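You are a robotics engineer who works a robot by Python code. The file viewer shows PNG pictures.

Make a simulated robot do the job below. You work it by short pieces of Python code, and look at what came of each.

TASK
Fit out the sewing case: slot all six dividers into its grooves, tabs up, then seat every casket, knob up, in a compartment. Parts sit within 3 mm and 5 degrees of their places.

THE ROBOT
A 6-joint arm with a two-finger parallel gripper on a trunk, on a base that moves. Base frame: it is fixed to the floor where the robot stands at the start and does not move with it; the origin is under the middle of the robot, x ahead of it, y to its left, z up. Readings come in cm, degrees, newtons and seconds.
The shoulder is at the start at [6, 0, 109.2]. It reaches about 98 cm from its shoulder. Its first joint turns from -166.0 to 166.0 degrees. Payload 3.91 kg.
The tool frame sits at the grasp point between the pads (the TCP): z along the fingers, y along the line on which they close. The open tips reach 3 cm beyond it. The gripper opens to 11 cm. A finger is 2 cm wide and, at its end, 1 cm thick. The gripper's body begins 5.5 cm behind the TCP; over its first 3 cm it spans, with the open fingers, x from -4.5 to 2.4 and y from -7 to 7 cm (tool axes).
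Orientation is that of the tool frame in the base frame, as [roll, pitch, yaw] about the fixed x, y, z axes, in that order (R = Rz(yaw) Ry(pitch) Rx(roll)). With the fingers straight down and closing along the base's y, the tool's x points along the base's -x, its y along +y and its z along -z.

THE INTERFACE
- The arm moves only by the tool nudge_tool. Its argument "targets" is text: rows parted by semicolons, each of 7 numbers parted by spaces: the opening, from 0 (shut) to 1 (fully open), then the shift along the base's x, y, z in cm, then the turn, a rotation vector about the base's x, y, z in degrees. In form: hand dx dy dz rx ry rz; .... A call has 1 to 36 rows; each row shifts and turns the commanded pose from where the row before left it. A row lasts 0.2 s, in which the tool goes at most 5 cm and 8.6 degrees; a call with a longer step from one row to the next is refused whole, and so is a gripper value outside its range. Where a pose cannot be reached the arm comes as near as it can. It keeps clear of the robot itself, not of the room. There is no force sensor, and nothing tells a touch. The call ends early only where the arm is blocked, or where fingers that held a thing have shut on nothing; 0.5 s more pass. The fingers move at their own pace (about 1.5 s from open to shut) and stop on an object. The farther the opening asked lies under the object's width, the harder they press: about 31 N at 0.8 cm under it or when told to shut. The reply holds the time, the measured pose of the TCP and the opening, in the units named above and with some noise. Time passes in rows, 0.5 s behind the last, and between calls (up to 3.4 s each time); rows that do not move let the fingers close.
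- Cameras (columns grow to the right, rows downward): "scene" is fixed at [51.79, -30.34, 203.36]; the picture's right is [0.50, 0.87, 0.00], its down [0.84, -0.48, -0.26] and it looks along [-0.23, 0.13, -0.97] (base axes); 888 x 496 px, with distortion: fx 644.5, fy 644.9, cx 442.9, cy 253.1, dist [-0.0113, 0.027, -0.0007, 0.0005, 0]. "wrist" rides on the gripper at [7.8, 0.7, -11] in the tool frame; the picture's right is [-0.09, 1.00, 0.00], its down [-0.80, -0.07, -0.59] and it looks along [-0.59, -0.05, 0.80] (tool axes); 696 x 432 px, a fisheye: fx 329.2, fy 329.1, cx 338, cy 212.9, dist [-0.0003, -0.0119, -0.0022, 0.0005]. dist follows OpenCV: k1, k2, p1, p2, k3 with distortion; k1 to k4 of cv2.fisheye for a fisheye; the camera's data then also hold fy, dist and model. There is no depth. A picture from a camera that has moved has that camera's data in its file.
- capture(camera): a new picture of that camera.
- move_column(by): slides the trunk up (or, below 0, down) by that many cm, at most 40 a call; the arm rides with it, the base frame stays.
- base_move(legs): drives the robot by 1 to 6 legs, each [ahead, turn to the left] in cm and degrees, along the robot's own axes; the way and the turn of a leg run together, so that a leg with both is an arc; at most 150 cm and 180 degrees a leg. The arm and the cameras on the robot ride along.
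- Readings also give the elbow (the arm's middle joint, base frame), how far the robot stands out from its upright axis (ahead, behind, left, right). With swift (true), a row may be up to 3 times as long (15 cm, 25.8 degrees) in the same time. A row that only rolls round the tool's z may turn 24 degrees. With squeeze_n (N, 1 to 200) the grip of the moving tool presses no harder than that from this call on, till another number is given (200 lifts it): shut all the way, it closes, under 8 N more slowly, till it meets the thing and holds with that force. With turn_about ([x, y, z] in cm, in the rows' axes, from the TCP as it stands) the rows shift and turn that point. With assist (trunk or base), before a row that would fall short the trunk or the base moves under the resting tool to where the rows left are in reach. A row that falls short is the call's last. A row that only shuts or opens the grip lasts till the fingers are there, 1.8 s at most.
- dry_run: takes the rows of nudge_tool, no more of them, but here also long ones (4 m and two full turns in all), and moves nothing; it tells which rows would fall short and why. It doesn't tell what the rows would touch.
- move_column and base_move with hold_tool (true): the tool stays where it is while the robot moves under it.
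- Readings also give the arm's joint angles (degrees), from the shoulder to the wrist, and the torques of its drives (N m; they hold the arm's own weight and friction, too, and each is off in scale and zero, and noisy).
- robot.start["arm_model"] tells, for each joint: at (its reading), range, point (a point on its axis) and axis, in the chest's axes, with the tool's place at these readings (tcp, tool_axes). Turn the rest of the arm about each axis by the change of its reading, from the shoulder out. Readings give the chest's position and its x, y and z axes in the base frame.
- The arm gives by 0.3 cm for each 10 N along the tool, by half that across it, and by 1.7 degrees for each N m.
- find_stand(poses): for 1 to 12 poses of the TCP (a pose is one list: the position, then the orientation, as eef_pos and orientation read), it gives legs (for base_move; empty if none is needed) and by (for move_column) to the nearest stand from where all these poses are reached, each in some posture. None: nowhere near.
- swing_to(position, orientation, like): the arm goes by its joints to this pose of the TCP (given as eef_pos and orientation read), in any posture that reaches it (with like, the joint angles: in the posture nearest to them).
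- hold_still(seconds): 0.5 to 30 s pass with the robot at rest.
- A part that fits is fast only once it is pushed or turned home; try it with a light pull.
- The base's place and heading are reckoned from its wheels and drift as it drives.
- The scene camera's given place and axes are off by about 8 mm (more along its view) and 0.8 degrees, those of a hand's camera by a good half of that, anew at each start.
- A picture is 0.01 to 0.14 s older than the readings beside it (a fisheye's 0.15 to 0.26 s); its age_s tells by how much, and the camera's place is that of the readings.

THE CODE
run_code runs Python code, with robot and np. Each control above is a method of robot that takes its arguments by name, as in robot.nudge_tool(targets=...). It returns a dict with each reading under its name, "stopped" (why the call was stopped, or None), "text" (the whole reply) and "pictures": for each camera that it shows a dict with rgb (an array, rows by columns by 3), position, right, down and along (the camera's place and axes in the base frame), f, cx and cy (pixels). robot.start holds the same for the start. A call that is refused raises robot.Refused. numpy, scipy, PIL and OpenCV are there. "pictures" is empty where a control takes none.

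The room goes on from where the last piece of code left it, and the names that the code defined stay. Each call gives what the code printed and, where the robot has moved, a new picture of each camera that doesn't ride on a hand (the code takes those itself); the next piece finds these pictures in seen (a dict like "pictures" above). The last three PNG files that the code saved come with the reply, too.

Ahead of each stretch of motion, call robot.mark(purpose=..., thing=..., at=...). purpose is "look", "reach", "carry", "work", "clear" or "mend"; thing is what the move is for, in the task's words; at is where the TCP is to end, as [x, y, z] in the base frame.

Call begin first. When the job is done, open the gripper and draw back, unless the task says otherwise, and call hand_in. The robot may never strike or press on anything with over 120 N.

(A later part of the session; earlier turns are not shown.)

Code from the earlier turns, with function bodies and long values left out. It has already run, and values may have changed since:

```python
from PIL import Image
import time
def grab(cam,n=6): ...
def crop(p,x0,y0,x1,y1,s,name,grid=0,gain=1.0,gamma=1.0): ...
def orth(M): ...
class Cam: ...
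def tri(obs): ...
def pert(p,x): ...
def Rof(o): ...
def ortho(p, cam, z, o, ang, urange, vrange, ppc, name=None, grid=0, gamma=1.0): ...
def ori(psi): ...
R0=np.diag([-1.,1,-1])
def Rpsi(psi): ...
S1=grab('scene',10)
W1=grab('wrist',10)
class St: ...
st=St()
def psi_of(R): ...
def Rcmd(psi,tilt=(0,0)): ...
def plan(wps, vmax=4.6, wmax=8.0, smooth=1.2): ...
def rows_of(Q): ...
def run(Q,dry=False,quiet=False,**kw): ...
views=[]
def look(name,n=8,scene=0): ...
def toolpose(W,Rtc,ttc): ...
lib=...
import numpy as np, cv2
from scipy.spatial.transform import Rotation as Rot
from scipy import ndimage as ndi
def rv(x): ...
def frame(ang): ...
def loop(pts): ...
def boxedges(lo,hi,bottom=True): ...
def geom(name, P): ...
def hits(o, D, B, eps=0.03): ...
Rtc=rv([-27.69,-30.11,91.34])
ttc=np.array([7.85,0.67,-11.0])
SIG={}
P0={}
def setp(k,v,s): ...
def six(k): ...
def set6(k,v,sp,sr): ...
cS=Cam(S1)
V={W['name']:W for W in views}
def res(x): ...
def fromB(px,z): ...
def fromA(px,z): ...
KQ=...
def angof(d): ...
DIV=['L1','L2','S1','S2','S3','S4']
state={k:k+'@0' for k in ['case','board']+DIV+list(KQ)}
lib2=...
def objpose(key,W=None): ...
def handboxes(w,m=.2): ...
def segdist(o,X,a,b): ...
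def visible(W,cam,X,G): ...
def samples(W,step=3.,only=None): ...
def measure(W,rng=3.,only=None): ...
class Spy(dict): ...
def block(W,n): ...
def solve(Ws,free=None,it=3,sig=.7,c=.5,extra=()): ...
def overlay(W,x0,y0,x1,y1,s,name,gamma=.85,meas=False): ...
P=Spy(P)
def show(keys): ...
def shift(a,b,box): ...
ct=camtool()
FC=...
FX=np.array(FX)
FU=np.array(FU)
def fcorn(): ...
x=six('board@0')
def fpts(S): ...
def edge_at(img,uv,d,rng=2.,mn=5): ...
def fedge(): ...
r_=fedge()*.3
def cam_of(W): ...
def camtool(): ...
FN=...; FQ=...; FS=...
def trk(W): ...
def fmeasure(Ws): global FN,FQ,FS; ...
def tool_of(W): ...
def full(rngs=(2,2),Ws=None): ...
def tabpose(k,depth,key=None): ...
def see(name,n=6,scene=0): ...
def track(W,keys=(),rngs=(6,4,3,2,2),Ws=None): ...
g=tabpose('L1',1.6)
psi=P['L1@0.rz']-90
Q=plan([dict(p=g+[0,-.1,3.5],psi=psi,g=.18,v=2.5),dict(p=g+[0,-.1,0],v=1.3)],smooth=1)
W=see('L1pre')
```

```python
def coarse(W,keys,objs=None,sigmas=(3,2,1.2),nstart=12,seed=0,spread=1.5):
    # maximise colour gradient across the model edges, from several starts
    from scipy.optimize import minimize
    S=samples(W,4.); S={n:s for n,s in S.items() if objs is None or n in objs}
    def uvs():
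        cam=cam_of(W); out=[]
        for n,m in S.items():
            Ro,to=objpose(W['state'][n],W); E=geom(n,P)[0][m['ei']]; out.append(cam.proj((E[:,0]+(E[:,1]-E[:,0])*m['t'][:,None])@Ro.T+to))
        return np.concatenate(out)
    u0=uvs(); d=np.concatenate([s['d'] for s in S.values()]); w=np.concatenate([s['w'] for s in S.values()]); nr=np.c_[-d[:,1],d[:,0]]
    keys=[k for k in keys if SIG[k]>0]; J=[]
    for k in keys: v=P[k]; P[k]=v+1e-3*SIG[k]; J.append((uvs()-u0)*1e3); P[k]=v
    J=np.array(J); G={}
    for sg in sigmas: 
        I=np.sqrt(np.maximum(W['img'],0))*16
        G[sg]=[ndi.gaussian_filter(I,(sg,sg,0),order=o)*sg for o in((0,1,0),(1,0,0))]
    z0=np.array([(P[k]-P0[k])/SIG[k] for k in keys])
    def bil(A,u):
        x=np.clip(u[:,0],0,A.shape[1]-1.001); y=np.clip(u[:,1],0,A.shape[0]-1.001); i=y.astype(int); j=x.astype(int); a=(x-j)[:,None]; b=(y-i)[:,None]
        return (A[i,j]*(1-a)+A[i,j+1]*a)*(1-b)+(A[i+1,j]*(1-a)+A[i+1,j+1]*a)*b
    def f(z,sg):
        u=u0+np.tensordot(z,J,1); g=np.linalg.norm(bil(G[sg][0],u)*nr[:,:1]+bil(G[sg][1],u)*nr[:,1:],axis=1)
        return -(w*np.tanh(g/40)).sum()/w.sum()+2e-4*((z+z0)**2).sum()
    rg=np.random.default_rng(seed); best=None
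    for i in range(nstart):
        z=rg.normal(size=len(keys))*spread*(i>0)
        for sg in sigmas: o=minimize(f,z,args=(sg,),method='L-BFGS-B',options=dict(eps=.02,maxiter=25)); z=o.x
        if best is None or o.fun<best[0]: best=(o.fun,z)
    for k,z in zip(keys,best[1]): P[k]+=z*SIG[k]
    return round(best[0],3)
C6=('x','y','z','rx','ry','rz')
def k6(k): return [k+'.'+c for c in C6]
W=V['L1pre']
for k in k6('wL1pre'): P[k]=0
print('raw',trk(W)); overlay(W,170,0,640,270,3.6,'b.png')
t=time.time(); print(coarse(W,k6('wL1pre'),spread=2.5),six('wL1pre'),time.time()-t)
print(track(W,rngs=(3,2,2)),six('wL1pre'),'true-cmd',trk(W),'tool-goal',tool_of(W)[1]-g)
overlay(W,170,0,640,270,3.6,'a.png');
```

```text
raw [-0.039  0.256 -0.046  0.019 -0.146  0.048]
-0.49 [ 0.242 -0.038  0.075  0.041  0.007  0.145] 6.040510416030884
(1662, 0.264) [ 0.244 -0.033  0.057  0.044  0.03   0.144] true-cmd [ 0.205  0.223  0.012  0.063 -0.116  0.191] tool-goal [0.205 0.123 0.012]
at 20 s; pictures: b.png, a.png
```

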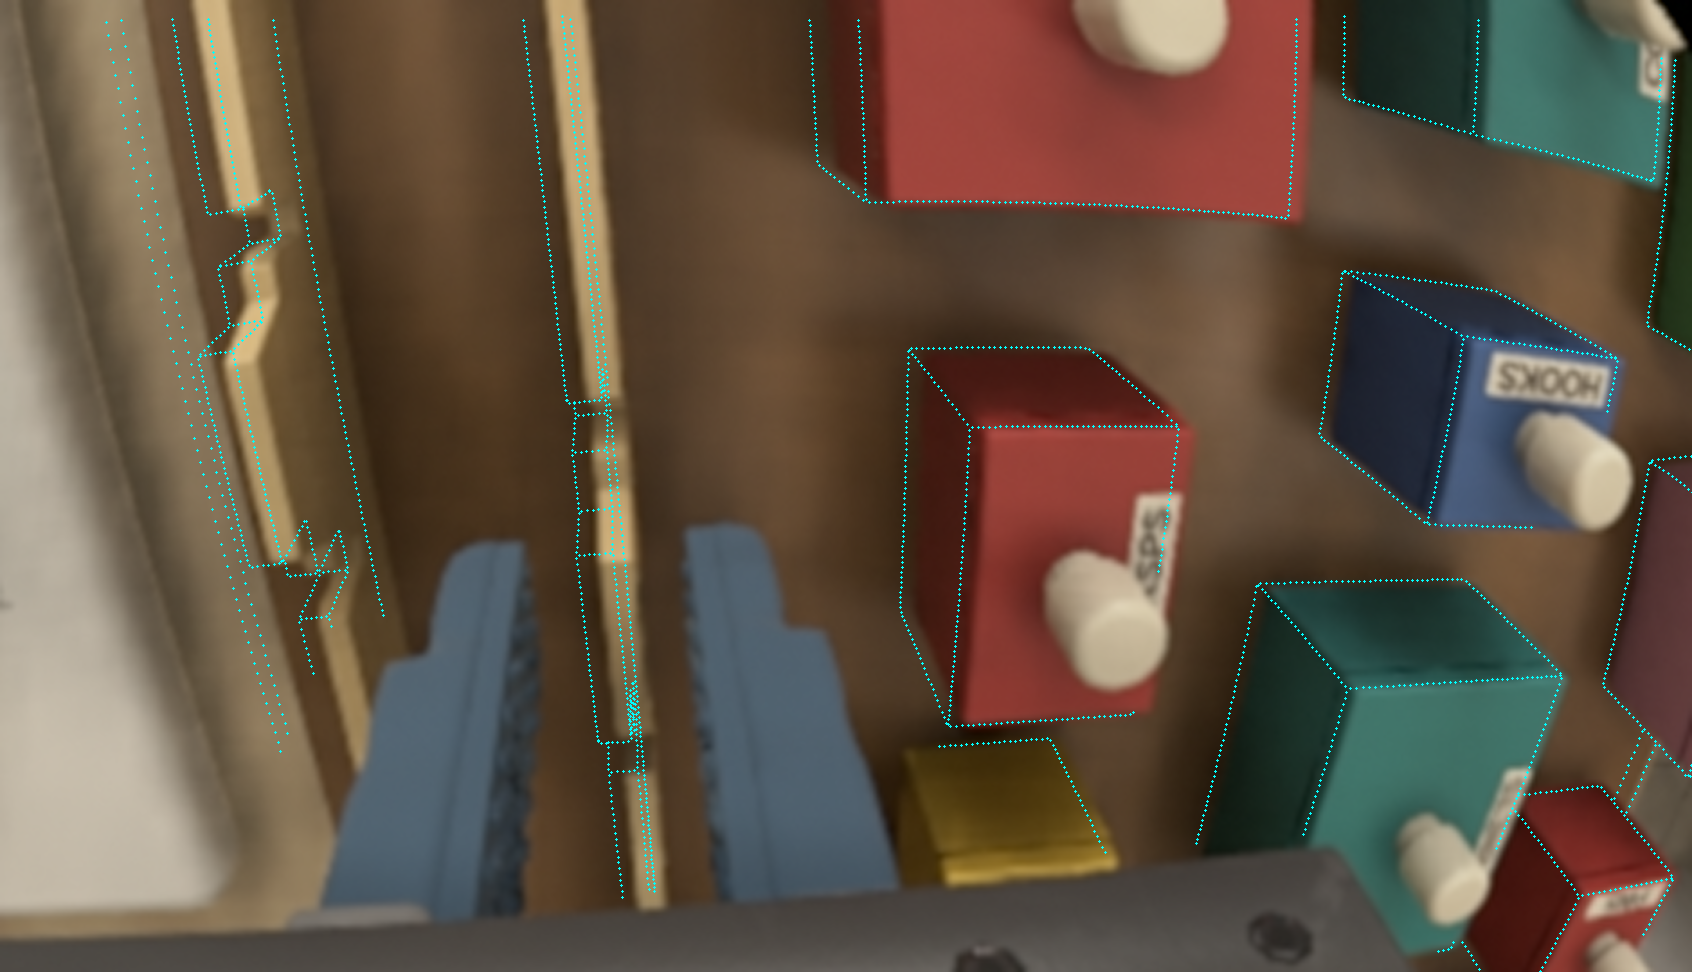

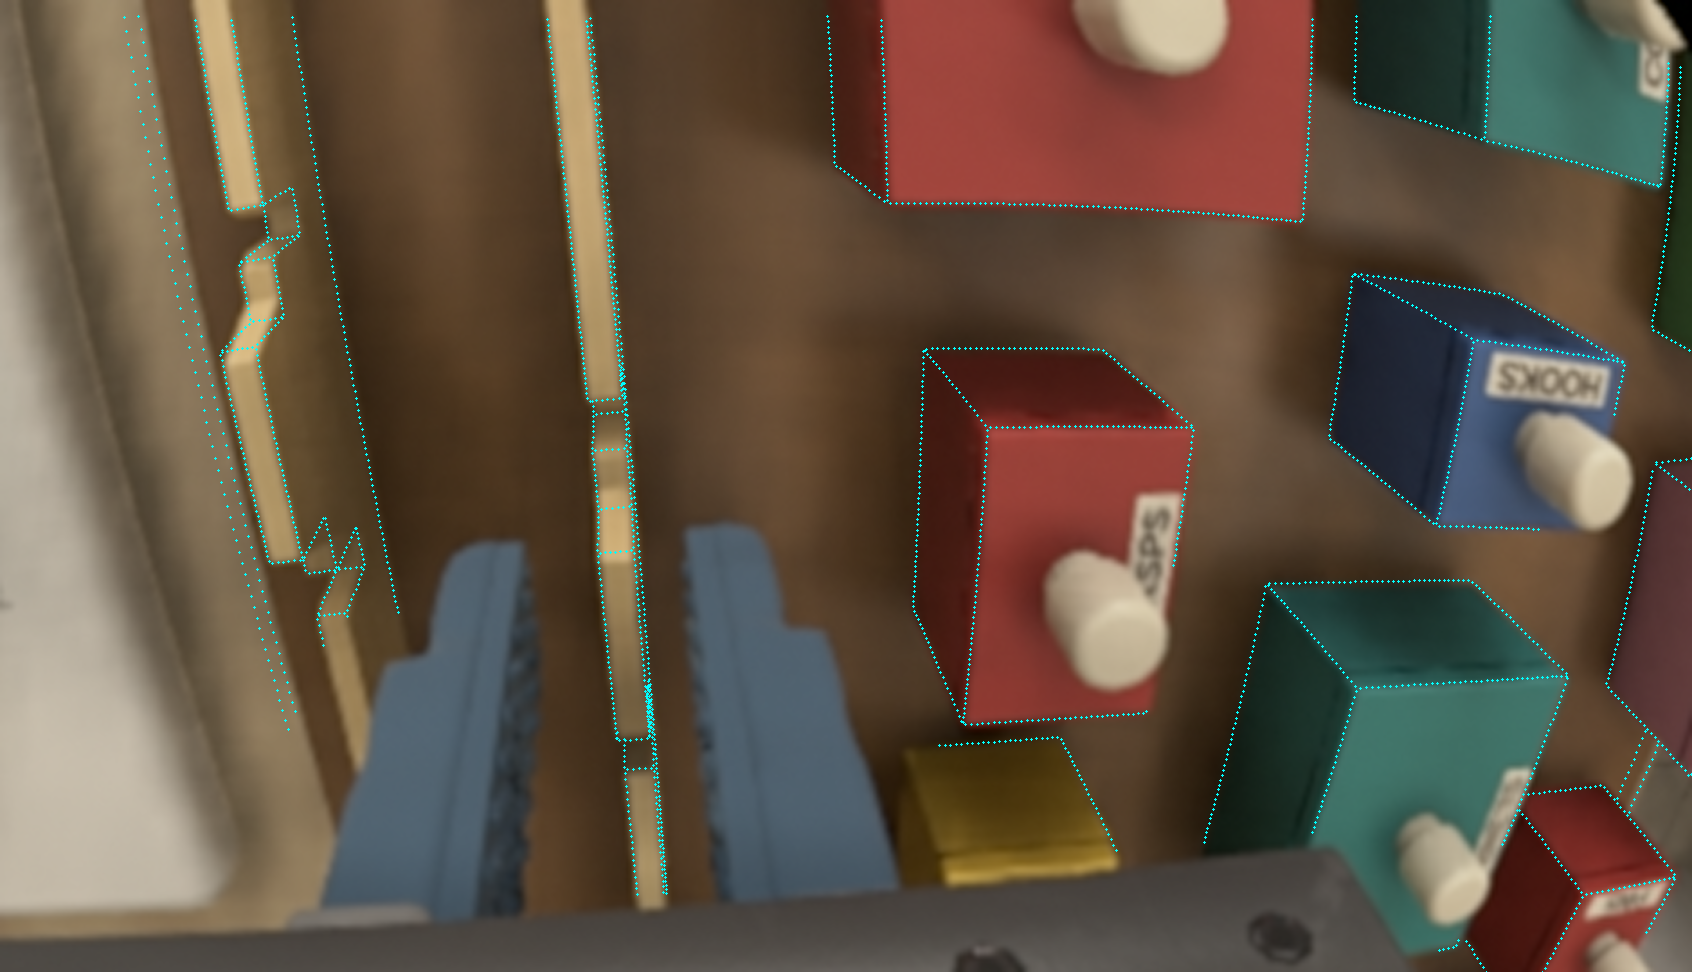

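```python
src=lib2[lib2.index('def visible'):lib2.index('def samples')].replace("        if name=='board': continue\n","")
exec(src)
cs=cam_of(S1); X=cs.atz(np.array([(348.8,324.7),(424,490.5),(737.5,330.3)]),P['zb']); print(X)
c=(X[0]+X[2])/2; P['board@0.x'],P['board@0.y']=c[:2]; P['ba']=np.linalg.norm(X[1]-X[0])/2; P['bb']=np.linalg.norm(X[1]-X[2])/2
P['Ht']=1.8; P['Ltab']=2.6
for W in views:
    for c in ('x','y','z'): SIG['w'+W['name']+'.'+c]=.12
def tool_of(W):
    if 'Rt' not in W: W['Rt'],W['tt']=toolpose(W,Rtc,ttc)
    k='w'+W['name']
    if k+'.x' not in P: set6(k,np.zeros(6),.12,.15)
    x=six(k); return rv(x[3:])@W['Rt'],W['tt']+x[:3]
print(full((5,4,3,3,2,2))); show([k for k in P if '.' not in k and SIG[k]>0]); print(six('he'),six('board@0'))
for W in views: print(W['name'],six('w'+W['name']),'true-cmd',trk(W))
overlay(V['L1pre'],190,30,520,230,5.5,'a.png'); overlay(V['C'],200,40,460,220,6.5,'b.png');  overlay(V['A'],260,40,450,250,6,'c.png');
```

```text
[[ 29.834 -34.257  88.904]
 [ 60.604 -35.85   88.904]
 [ 64.102  26.016  88.904]]
(11683, 0.158)
zb 88.607±0.091  Hk 3.687±0.033  kr 0.700±0.001  kh 1.800±0.001  th 0.424±0.003  Hd 3.104±0.034  Ht 1.333±0.016  sw 0.719±0.018  gw 0.681±0.033  gd 0.410±0.019  tw 1.103±0.007  Hc 2.920±0.079  Ho 4.452±0.063  Lto -0.006±0.012  Sto -0.022±0.040  Ltab 2.579±0.020  Stab 2.044±0.049  LL 15.582±0.103  SL 6.931±0.023  Lu 14.787±0.039  Lv 6.534±0.017  u0 -11.052±0.046  u1 -4.057±0.027  u2 0.959±0.024  u3 8.964±0.035  v0 -1.262±0.047  v1 2.268±0.048  bb 31.108±0.077  ba 15.541±0.038  fa 0.959±0.006  fo 0.084±0.004  bt 0.600±0.200
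[-0.167 -0.005 -0.307  0.035  0.039  0.368] [46.836 -4.085  0.     0.     0.    -3.11 ]
start [ 0.001  0.065  0.087 -0.083 -0.085  0.105] true-cmd [-0.037  0.078  0.056 -0.195  0.005  0.041]
A [ 0.017  0.005 -0.059  0.058 -0.098 -0.375] true-cmd [-0.141  0.211  0.034 -0.319  0.182 -0.347]
B [-0.154 -0.052 -0.111 -0.17   0.13   0.082] true-cmd [-0.235  0.04   0.022 -0.143  0.131 -0.204]
C [-0.042  0.031  0.038 -0.034 -0.078  0.119] true-cmd [ 0.02   0.186  0.012 -0.305 -0.069  0.027]
L1pre [ 0.168 -0.048  0.047  0.028  0.037  0.159] true-cmd [ 0.128  0.208  0.001  0.048 -0.109  0.206]
at 20 s; pictures: a.png, b.png, c.png
```

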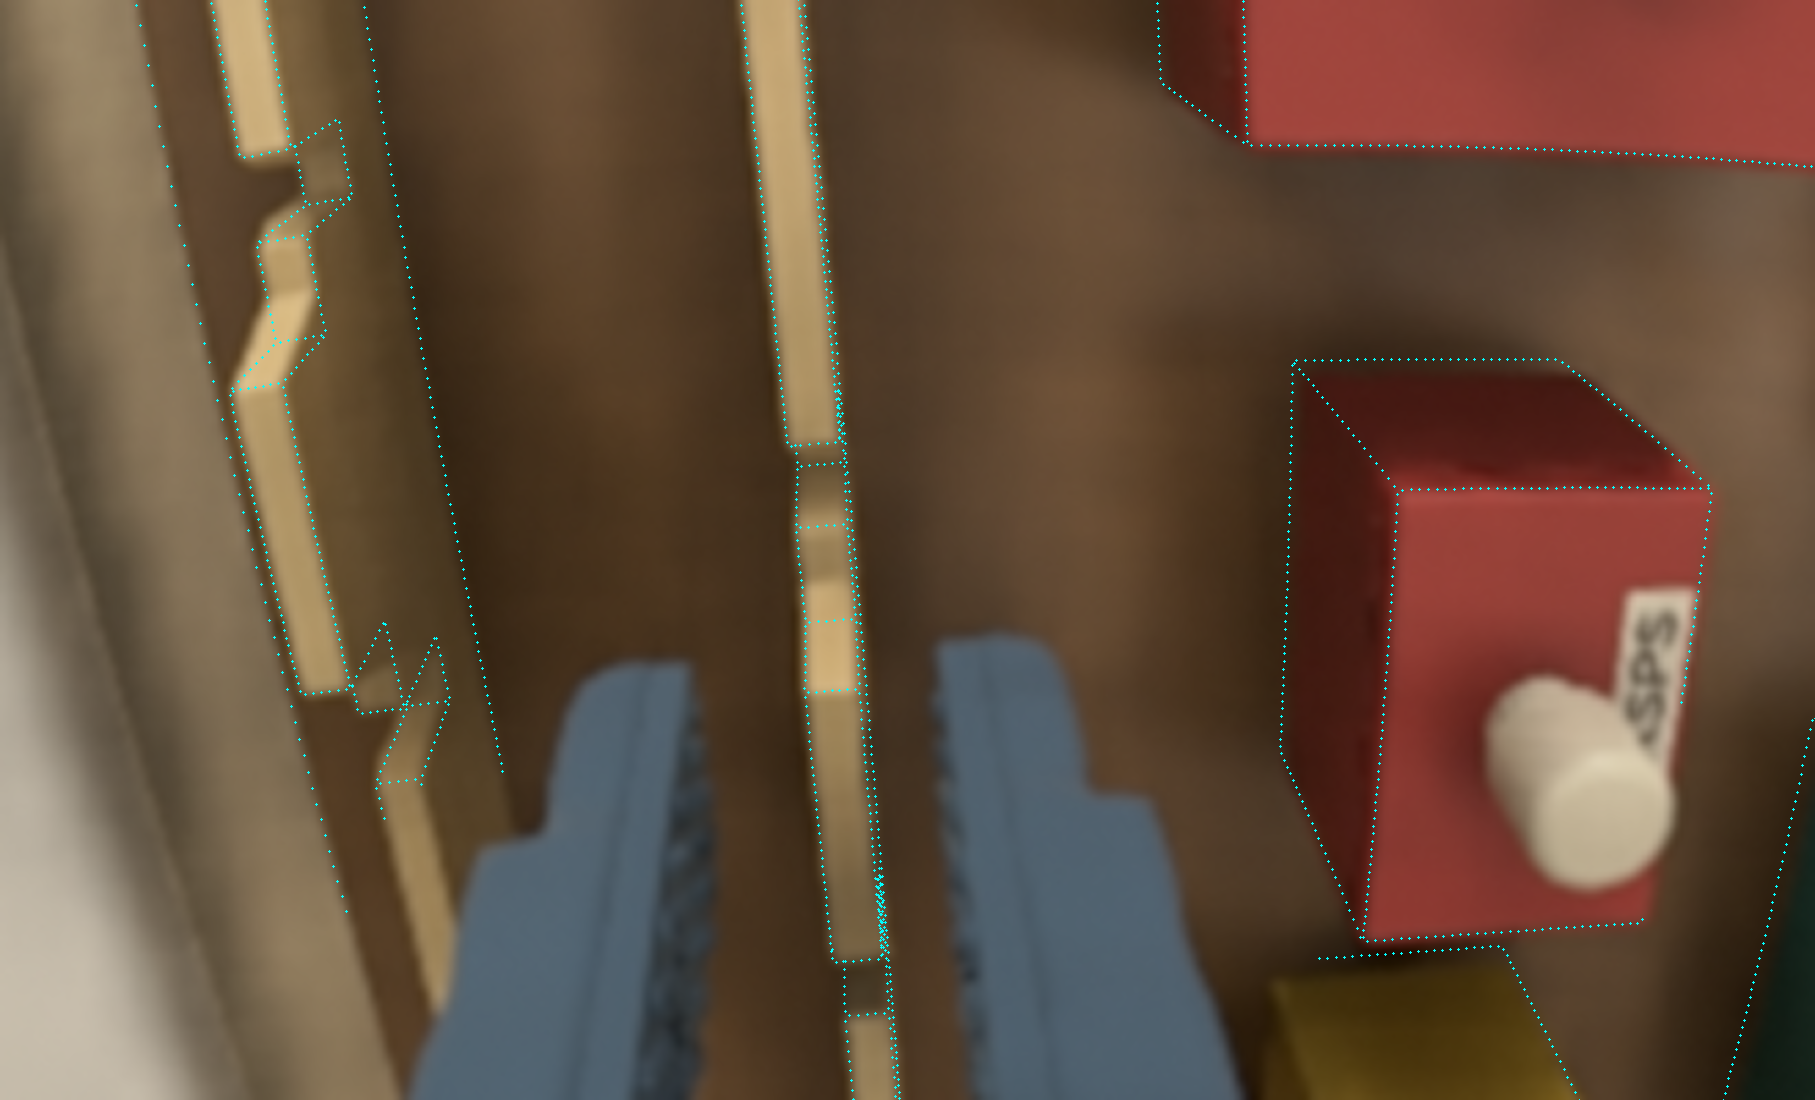

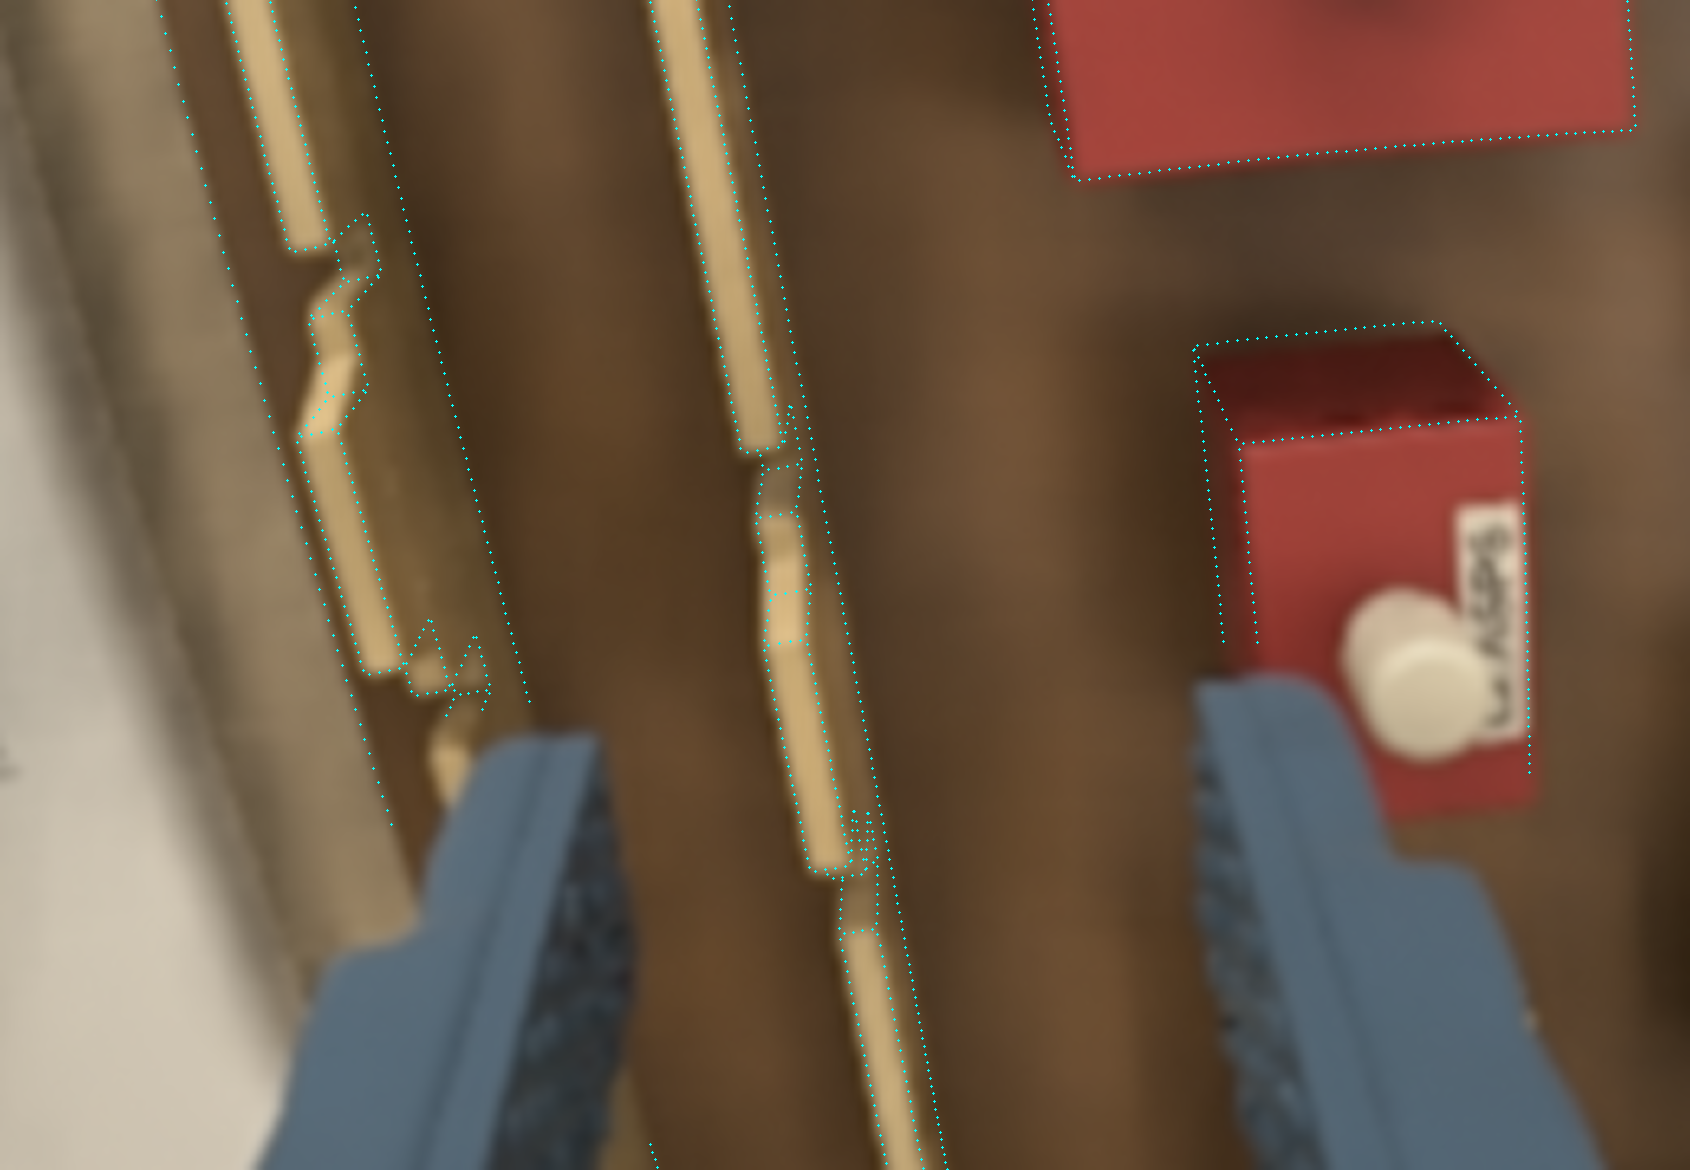

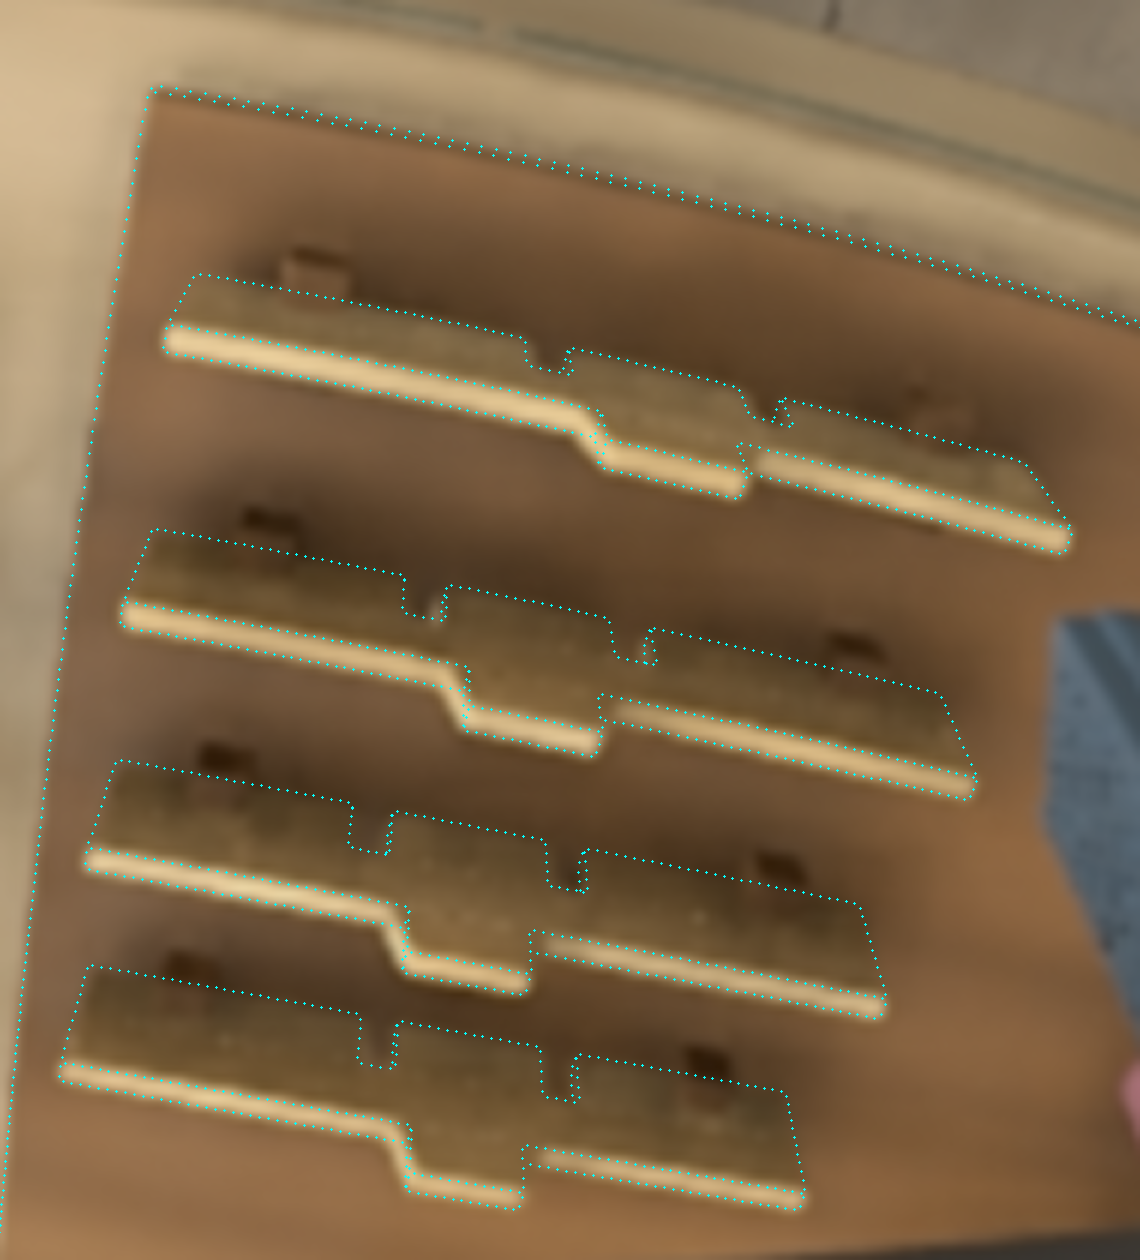

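```python
lib=lib.replace("lo=(-P['ba'],-P['bb'],-.3)","lo=(-P['ba'],-P['bb'],-P['bt'])").replace("w=[.5]*4+[0]*8","w=[.5]*4+[0]*4+[.3]*4")
lib=lib.replace("(m-k,H),(m-k,T),(m+k,T),(m+k,H)","(m-k-P['tt'],H),(m-k,T),(m+k,T),(m+k+P['tt'],H)")
exec(lib); setp('tt',.35,.2); SIG['board@0.z']=.5; P['bt']=.4
dz=.3
for k in('Hk','Hd','case@0.z','board@0.z'): P[k]-=dz
P['zb']+=dz
print(full((3,2,2,2))); show([k for k in P if '.' not in k and SIG[k]>0]); print(six('he'),six('board@0'))
cs=cam_of(S1); ims=[]
for k in ['L1','L2','S1','S2','S3','S4']:
    x=six(k+'@0'); ims.append(ortho(S1,cs,P['zb']+P['Hd'],x[:2],x[5],(-17,17),(-1.2,1.2),50,grid=1))
x=six('case@0'); zc=P['zb']+x[2]
Image.fromarray(np.vstack(ims)).save('a.png')
ortho(S1,cs,zc,x[:2],x[5],(-17,17),(-8.5,8.5),50,'b.png',1)
ortho(V['A'],cam_of(V['A']),zc,x[:2],x[5],(-17,17),(-8.5,8.5),50,'c.png',1);
```

```text
(11875, 0.15)
zb 88.920±0.093  Hk 3.371±0.037  kr 0.700±0.001  kh 1.800±0.001  th 0.426±0.003  Hd 2.803±0.039  Ht 1.322±0.015  sw 0.728±0.018  gw 0.682±0.033  gd 0.410±0.019  tw 1.103±0.007  Hc 2.919±0.079  Ho 4.445±0.063  Lto -0.009±0.010  Sto -0.011±0.041  Ltab 2.560±0.017  Stab 1.975±0.052  LL 15.614±0.095  SL 6.932±0.023  Lu 14.781±0.039  Lv 6.533±0.017  u0 -11.045±0.046  u1 -4.057±0.027  u2 0.957±0.024  u3 8.964±0.036  v0 -1.260±0.047  v1 2.272±0.048  bb 31.140±0.078  ba 15.565±0.038  fa 0.958±0.006  fo 0.084±0.004  bt 0.600±0.200  tt 0.392±0.014
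[-0.162 -0.004 -0.302  0.039  0.014  0.37 ] [46.838 -4.06  -0.38   0.     0.    -3.1  ]
at 20 s; pictures: a.png, b.png, c.png
```

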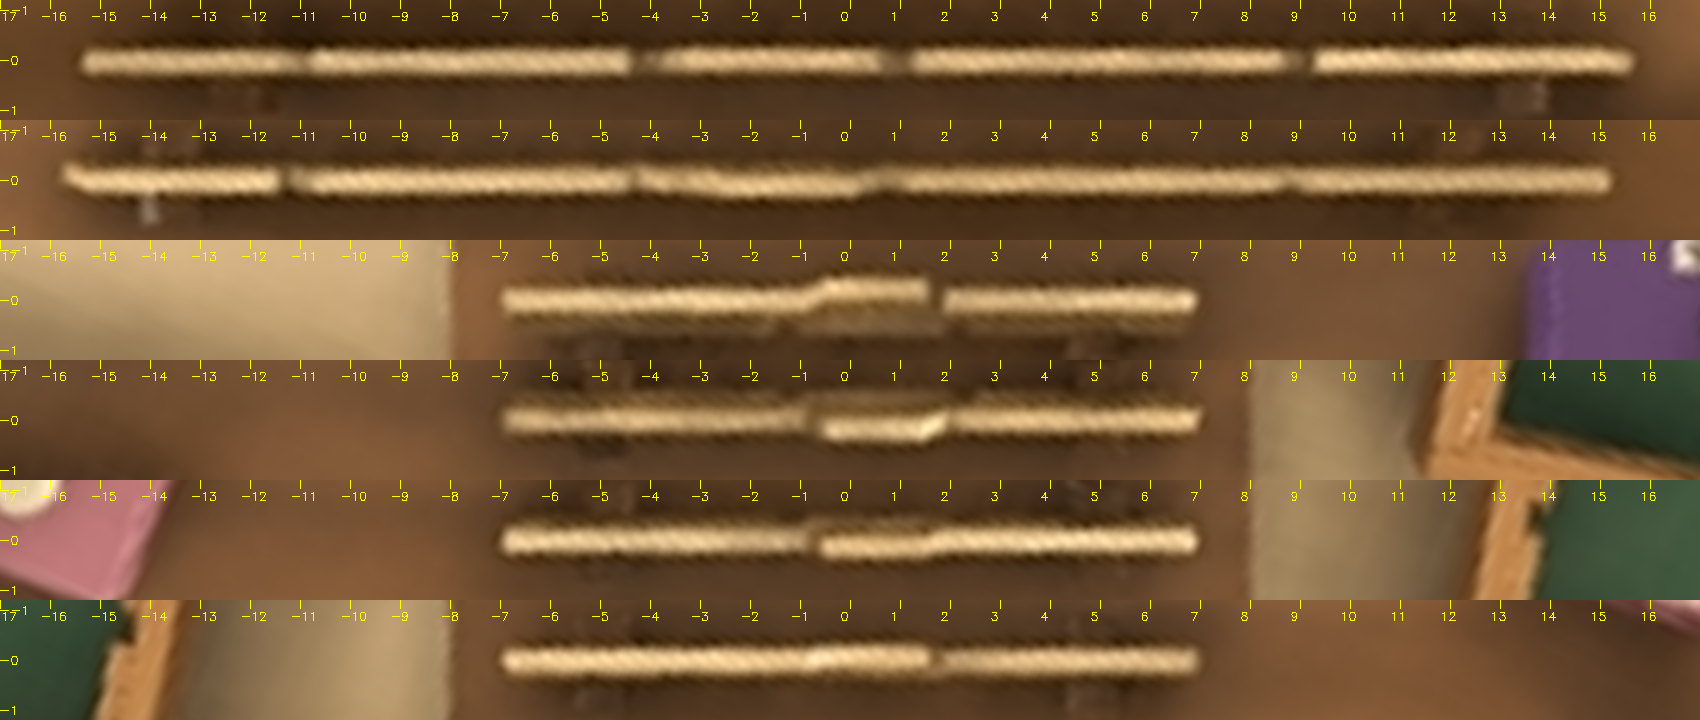

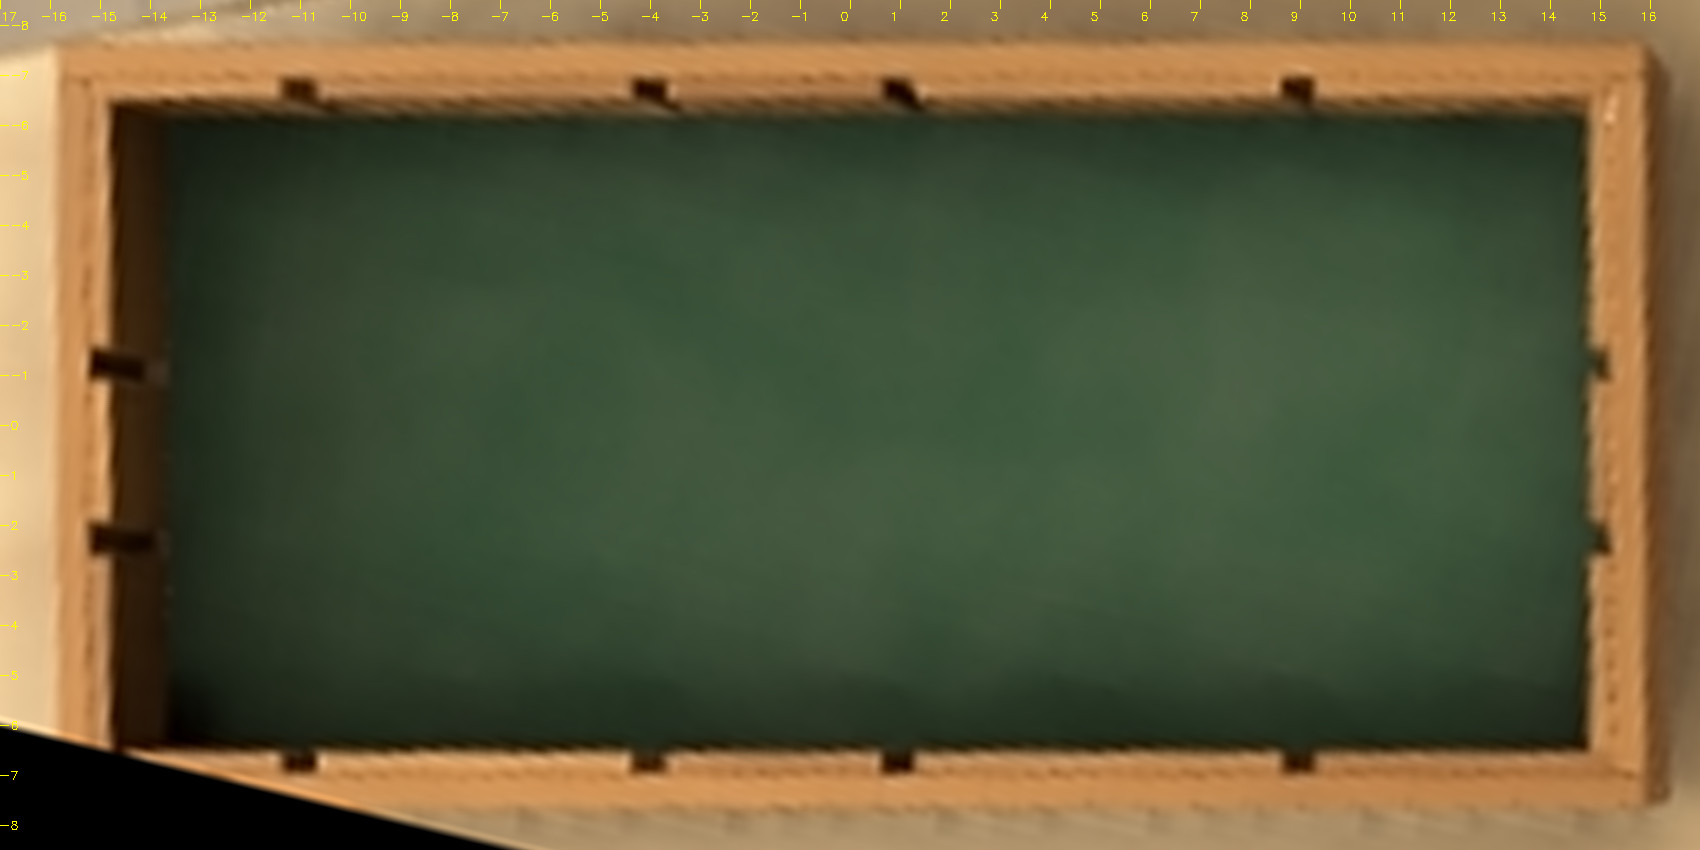

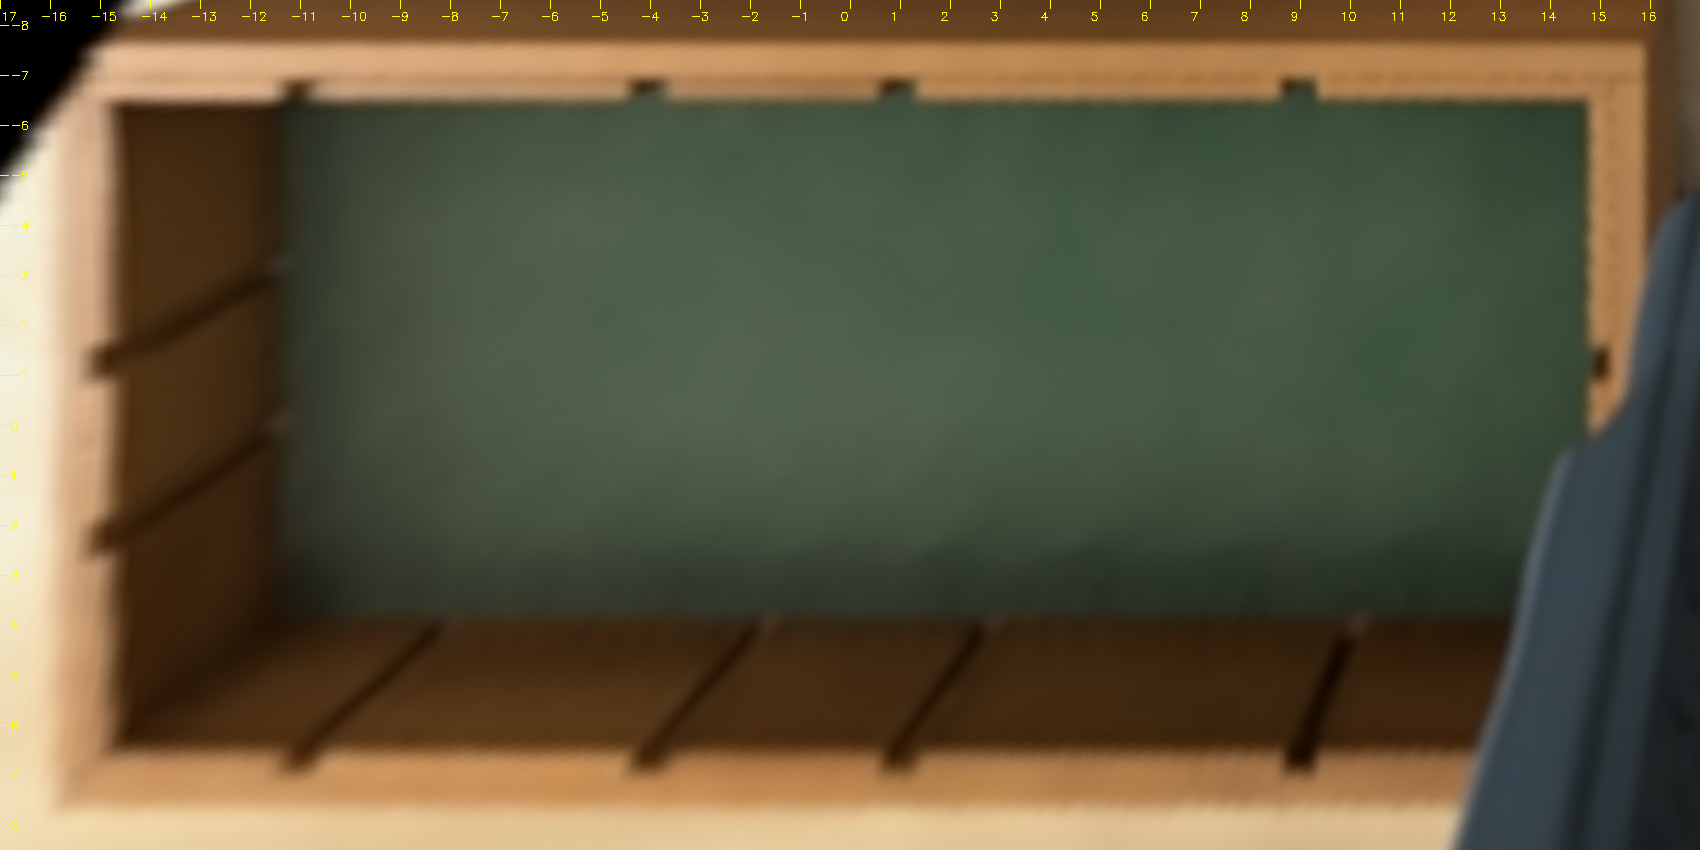

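```python
lib2=lib2.replace("        if name=='board': continue\n","")
lib2=lib2.replace("keep=[];q=[];ww=[];","keep=[];q=[];ww=[];ct=[];")
lib2=lib2.replace("keep.append(i);","Ia,Ib=prof[i,min(k+7,len(off)-1)],prof[i,max(k-7,0)]; dI=Ia-Ib; ct.append((dI**3/(abs(Ia+Ib)+5)).sum()/((dI**2).sum()+1e-6)); keep.append(i);")
lib2=lib2.replace("w=np.array(ww))","w=np.array(ww),c=np.array(ct))")
lib2=lib2.replace("return ((cam_of(W).proj(X)-m['q'])*m['n']).sum(1)","return ((cam_of(W).proj(X)-m['q'])*m['n']).sum(1)-m['c']*P['bw' if W['model']=='fisheye' else 'bs']")
exec(lib2); setp('bw',.2,.3); setp('bs',.2,.3); setp('LL',15.15,.02)
print(full((2,2,2))); show([k for k in P if '.' not in k and SIG[k]>0]); print(six('he'),six('case@0'))
for k in KQ: print(k,'%.2f %.2f'%(P[k+'.a'],P[k+'.b']),end='; ')
print()
for W in views: print(W['name'],six('w'+W['name']),'true-cmd',trk(W))
def rel(W,key):
    # pose of an object in the upright hand frame
    R,t=tool_of(W); Rh=R@R0; Ro,to=objpose(key,W); Rl=Rh.T@Ro; a=np.degrees(np.arctan2(Rl[1,0],Rl[0,0]))
    return np.r_[Rh.T@(to-t),np.degrees(Rot.from_matrix(frame(a).T@Rl).as_rotvec())[:2],a]
print(rel(V['L1pre'],'L1@0'))
```

```text
(11840, 0.137)
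zb 88.880±0.091  Hk 3.408±0.038  kr 0.700±0.001  kh 1.800±0.001  th 0.403±0.005  Hd 2.837±0.040  Ht 1.309±0.016  sw 0.756±0.021  gw 0.709±0.033  gd 0.410±0.019  tw 1.076±0.008  Hc 2.986±0.080  Ho 4.512±0.064  Lto -0.013±0.011  Sto -0.005±0.043  Ltab 2.557±0.017  Stab 1.977±0.058  LL 15.151±0.020  SL 6.918±0.023  Lu 14.807±0.039  Lv 6.552±0.017  u0 -11.041±0.044  u1 -4.041±0.028  u2 0.965±0.024  u3 8.975±0.035  v0 -1.266±0.047  v1 2.266±0.048  bb 31.125±0.073  ba 15.563±0.037  fa 0.958±0.006  fo 0.083±0.004  bt 0.600±0.200  tt 0.393±0.015  bw 0.416±0.057  bs 0.046±0.057
[-0.166 -0.001 -0.302  0.044  0.028  0.379] [ 39.042 -55.216   3.794   0.      0.    -15.427]
Kfloss 3.87 7.52; Kribbon 2.87 6.50; Kchalk 2.91 5.46; Kpins 3.45 3.86; Kblue 4.88 4.50; Kpearls 3.92 4.43; Kcords 3.89 5.45; Khooks 3.41 2.93; Krivets 4.90 6.46; Kgreen 4.90 7.50; Kbeads 3.90 6.46; Kbigred 5.40 4.82; Kclasps 2.83 4.42; Kyellow 2.94 7.50; Kpurple 4.87 3.48; 
start [ 0.012  0.068  0.09  -0.08  -0.05   0.125] true-cmd [-0.026  0.081  0.059 -0.193  0.04   0.061]
A [ 0.014  0.01  -0.054  0.055 -0.08  -0.362] true-cmd [-0.144  0.216  0.039 -0.322  0.2   -0.333]
B [-0.16  -0.052 -0.123 -0.133  0.125  0.073] true-cmd [-0.241  0.04   0.01  -0.107  0.126 -0.212]
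C [-0.043  0.026  0.039 -0.018 -0.081  0.109] true-cmd [ 0.019  0.181  0.012 -0.289 -0.072  0.017]
L1pre [ 0.167 -0.052  0.05   0.044  0.027  0.142] true-cmd [ 0.128  0.204  0.004  0.064 -0.119  0.19 ]
[-1.654  0.213 -5.533  0.071 -0.107 89.853]
at 20 s; pictures: none, as the robot has not moved
```

```python
def cur(): return np.r_[st.p,st.psi,st.g,st.tilt]
def grip(dp=(0,0,0),dpsi=0,g=0,**kw):
    a=cur(); a[:3]+=dp; a[3]+=dpsi; b=a.copy(); b[4]=g
    return run(np.array([a,b] if np.linalg.norm(dp)>0 or dpsi else [b]),**kw)
x=rel(V['L1pre'],'L1@0'); dp=frame(st.psi)@[0,x[1],0]; print(dp)
grip(dp,x[5]-90)
W=see('L1grip'); print(coarse(W,k6('wL1grip')),track(W,rngs=(3,2,2)),'true-cmd',trk(W)); print(rel(W,'L1@0'))
overlay(W,170,0,640,270,3.6,'a.png');
```

```text
[-0.212  0.012  0.   ]
t 21.3 rows 2 cmd [56.849  6.74  94.411] 86.63 err [-0.009  0.19   0.079] [ 0.094 -0.106 -0.13 ] w 0.32 tq [0.12, -21.9, -0.93, -6.56, 0.02, 0.02, -0.13] stop None
-0.49 (1677, 0.237) true-cmd [ 0.132  0.221  0.006  0.081 -0.154 -0.129]
[-1.673 -0.007 -5.535  0.09  -0.141 90.319]
at 21 s; pictures: scene, a.png
```

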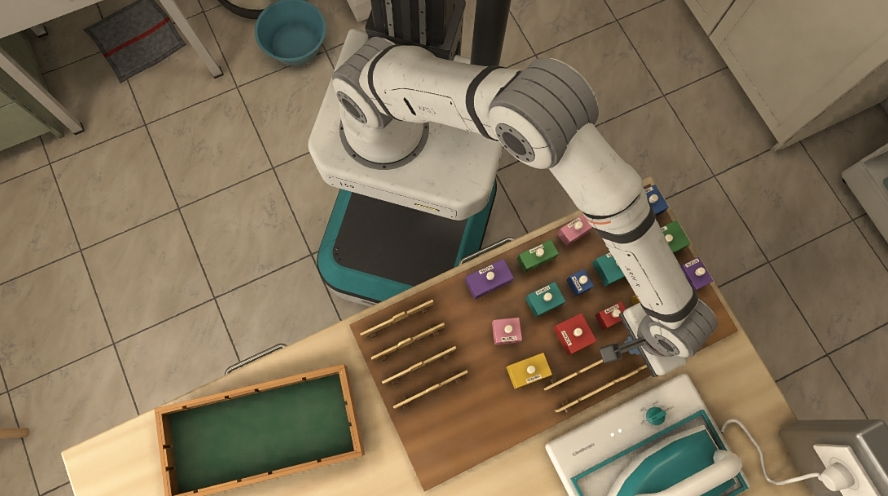

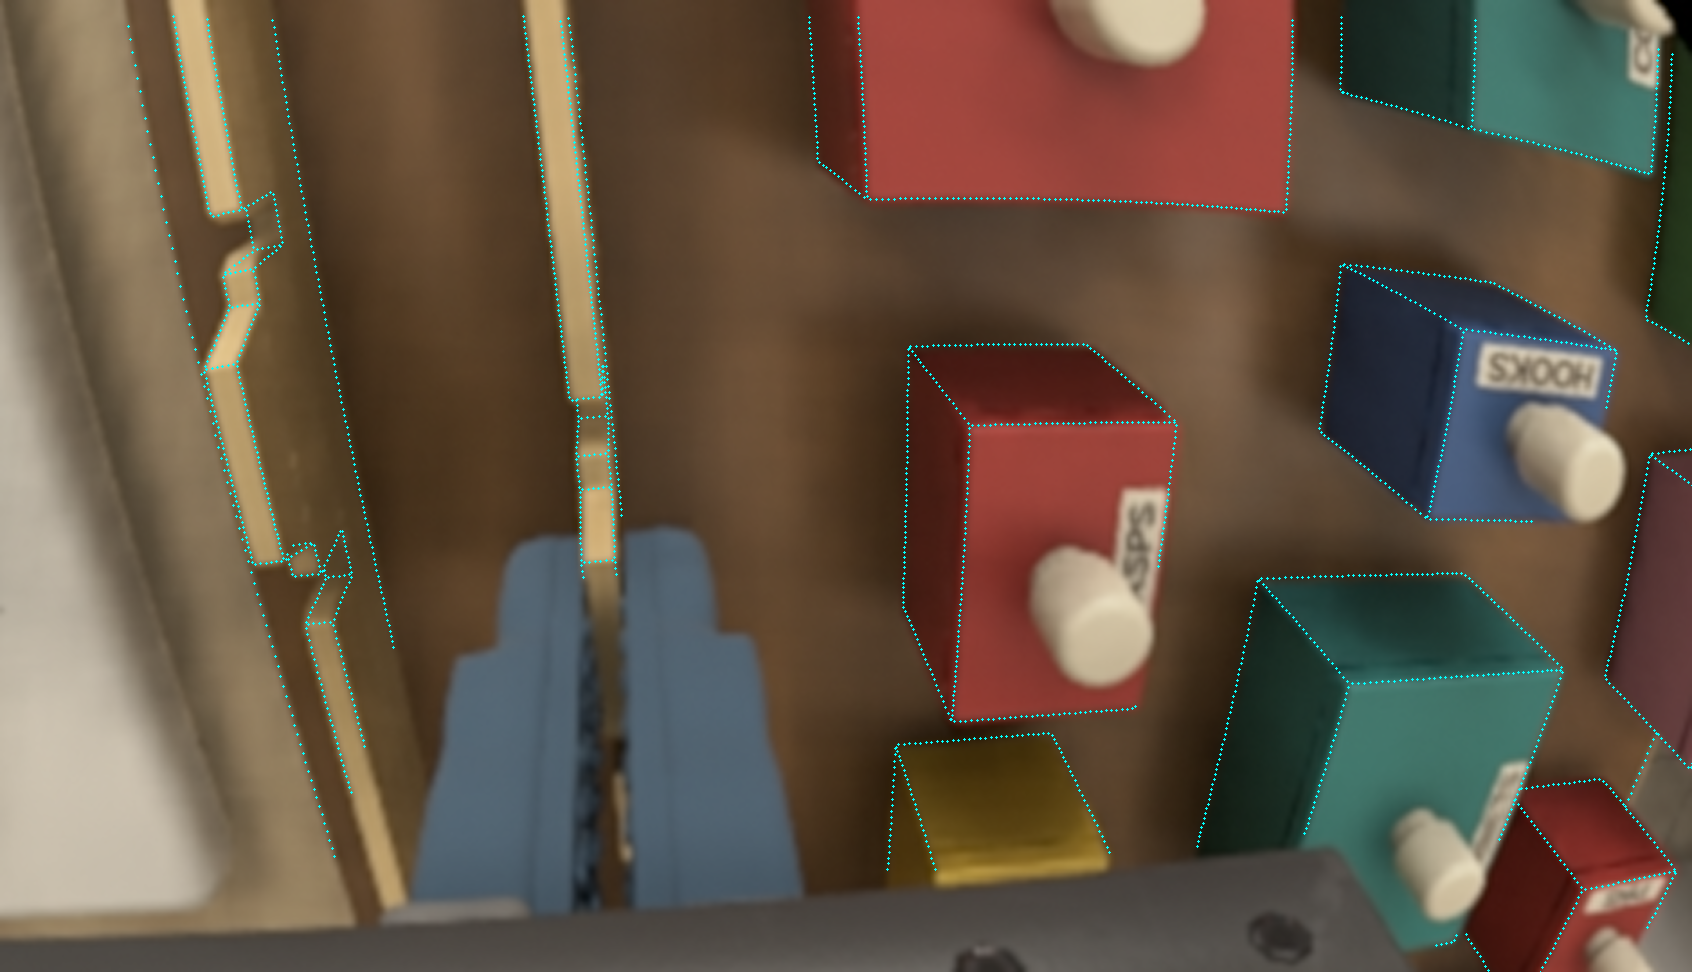

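```python
def hold(k,W,ang=None):
    x=rel(W,state[k]); key=k+'@h'
    if k in DIV: x[1]=0; x[4]=0; x[5]=90*np.round(x[5]/90); set6(key,x,[.03,.03,.03],[.3,.2,.15])
    else: set6(key,x,[.05,.08,.04],[.5,.5,1.])
    state[k]=key; return key
W=V['L1grip']; key=hold('L1',W); W['state']=dict(state); print(track(W,[key],(2,2)),six(key))
def goal(k,v,u,ang,h=0.):
    # tool position and psi that put the held part at (v,u) of the case, h above its floor
    Rc,tc=objpose(state['case']); x=six(state[k]); psi=P[state['case']+'.rz']+ang-x[5]
    return tc+Rc@[v,u,h-P['Hc']]-frame(psi)@x[:3],psi
g,psi=goal('L1',P['v0'],0,0,P['Hc']+1.0); print(g,psi)
p0=st.p.copy()
Q=plan([dict(p=p0+[0,0,2.5],v=1.2),dict(p=p0+[0,0,7.5],v=3),dict(p=g+[0,-.15,3.2],psi=psi),dict(p=g+[0,-.15,0],v=1.6)],smooth=1); print(len(Q),run(Q,dry=True))
robot.mark(purpose='carry',thing='first long divider',at=(g-[0,0,P['Hc']+1]).round(2).tolist())
run(Q); W=see('L1over',8,8)
print(coarse(W,k6('wL1over'),objs=['case'],spread=3),track(W,[key],rngs=(3,2,2)),'true-cmd',trk(W),six('wL1over'),six(key))
overlay(W,80,0,640,270,3.2,'a.png'); overlay(W['scene'],140,350,380,496,7,'b.png');
```

```text
(1677, 0.179) [-1.668  0.003 -5.538  0.118  0.001 90.069]
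[ 37.373 -56.486  99.212] -105.49572331271412
32 every row is in reach
t 28.2 rows 32 cmd [ 37.373 -56.636  99.212] -105.5 err [-0.123 -0.004  0.058] [ 0.054  0.193 -0.104] w 0.32 tq [0.09, -21.31, -1.06, -6.91, -0.02, -0.02, -0.2] stop None
-0.479 (899, 0.142) true-cmd [-0.137 -0.059 -0.081  0.053  0.125 -0.057] [ 0.019 -0.039 -0.168  0.019  0.048  0.216] [-1.667  0.016 -5.536  0.083  0.025 89.907]
at 28 s; pictures: scene, a.png, b.png
```

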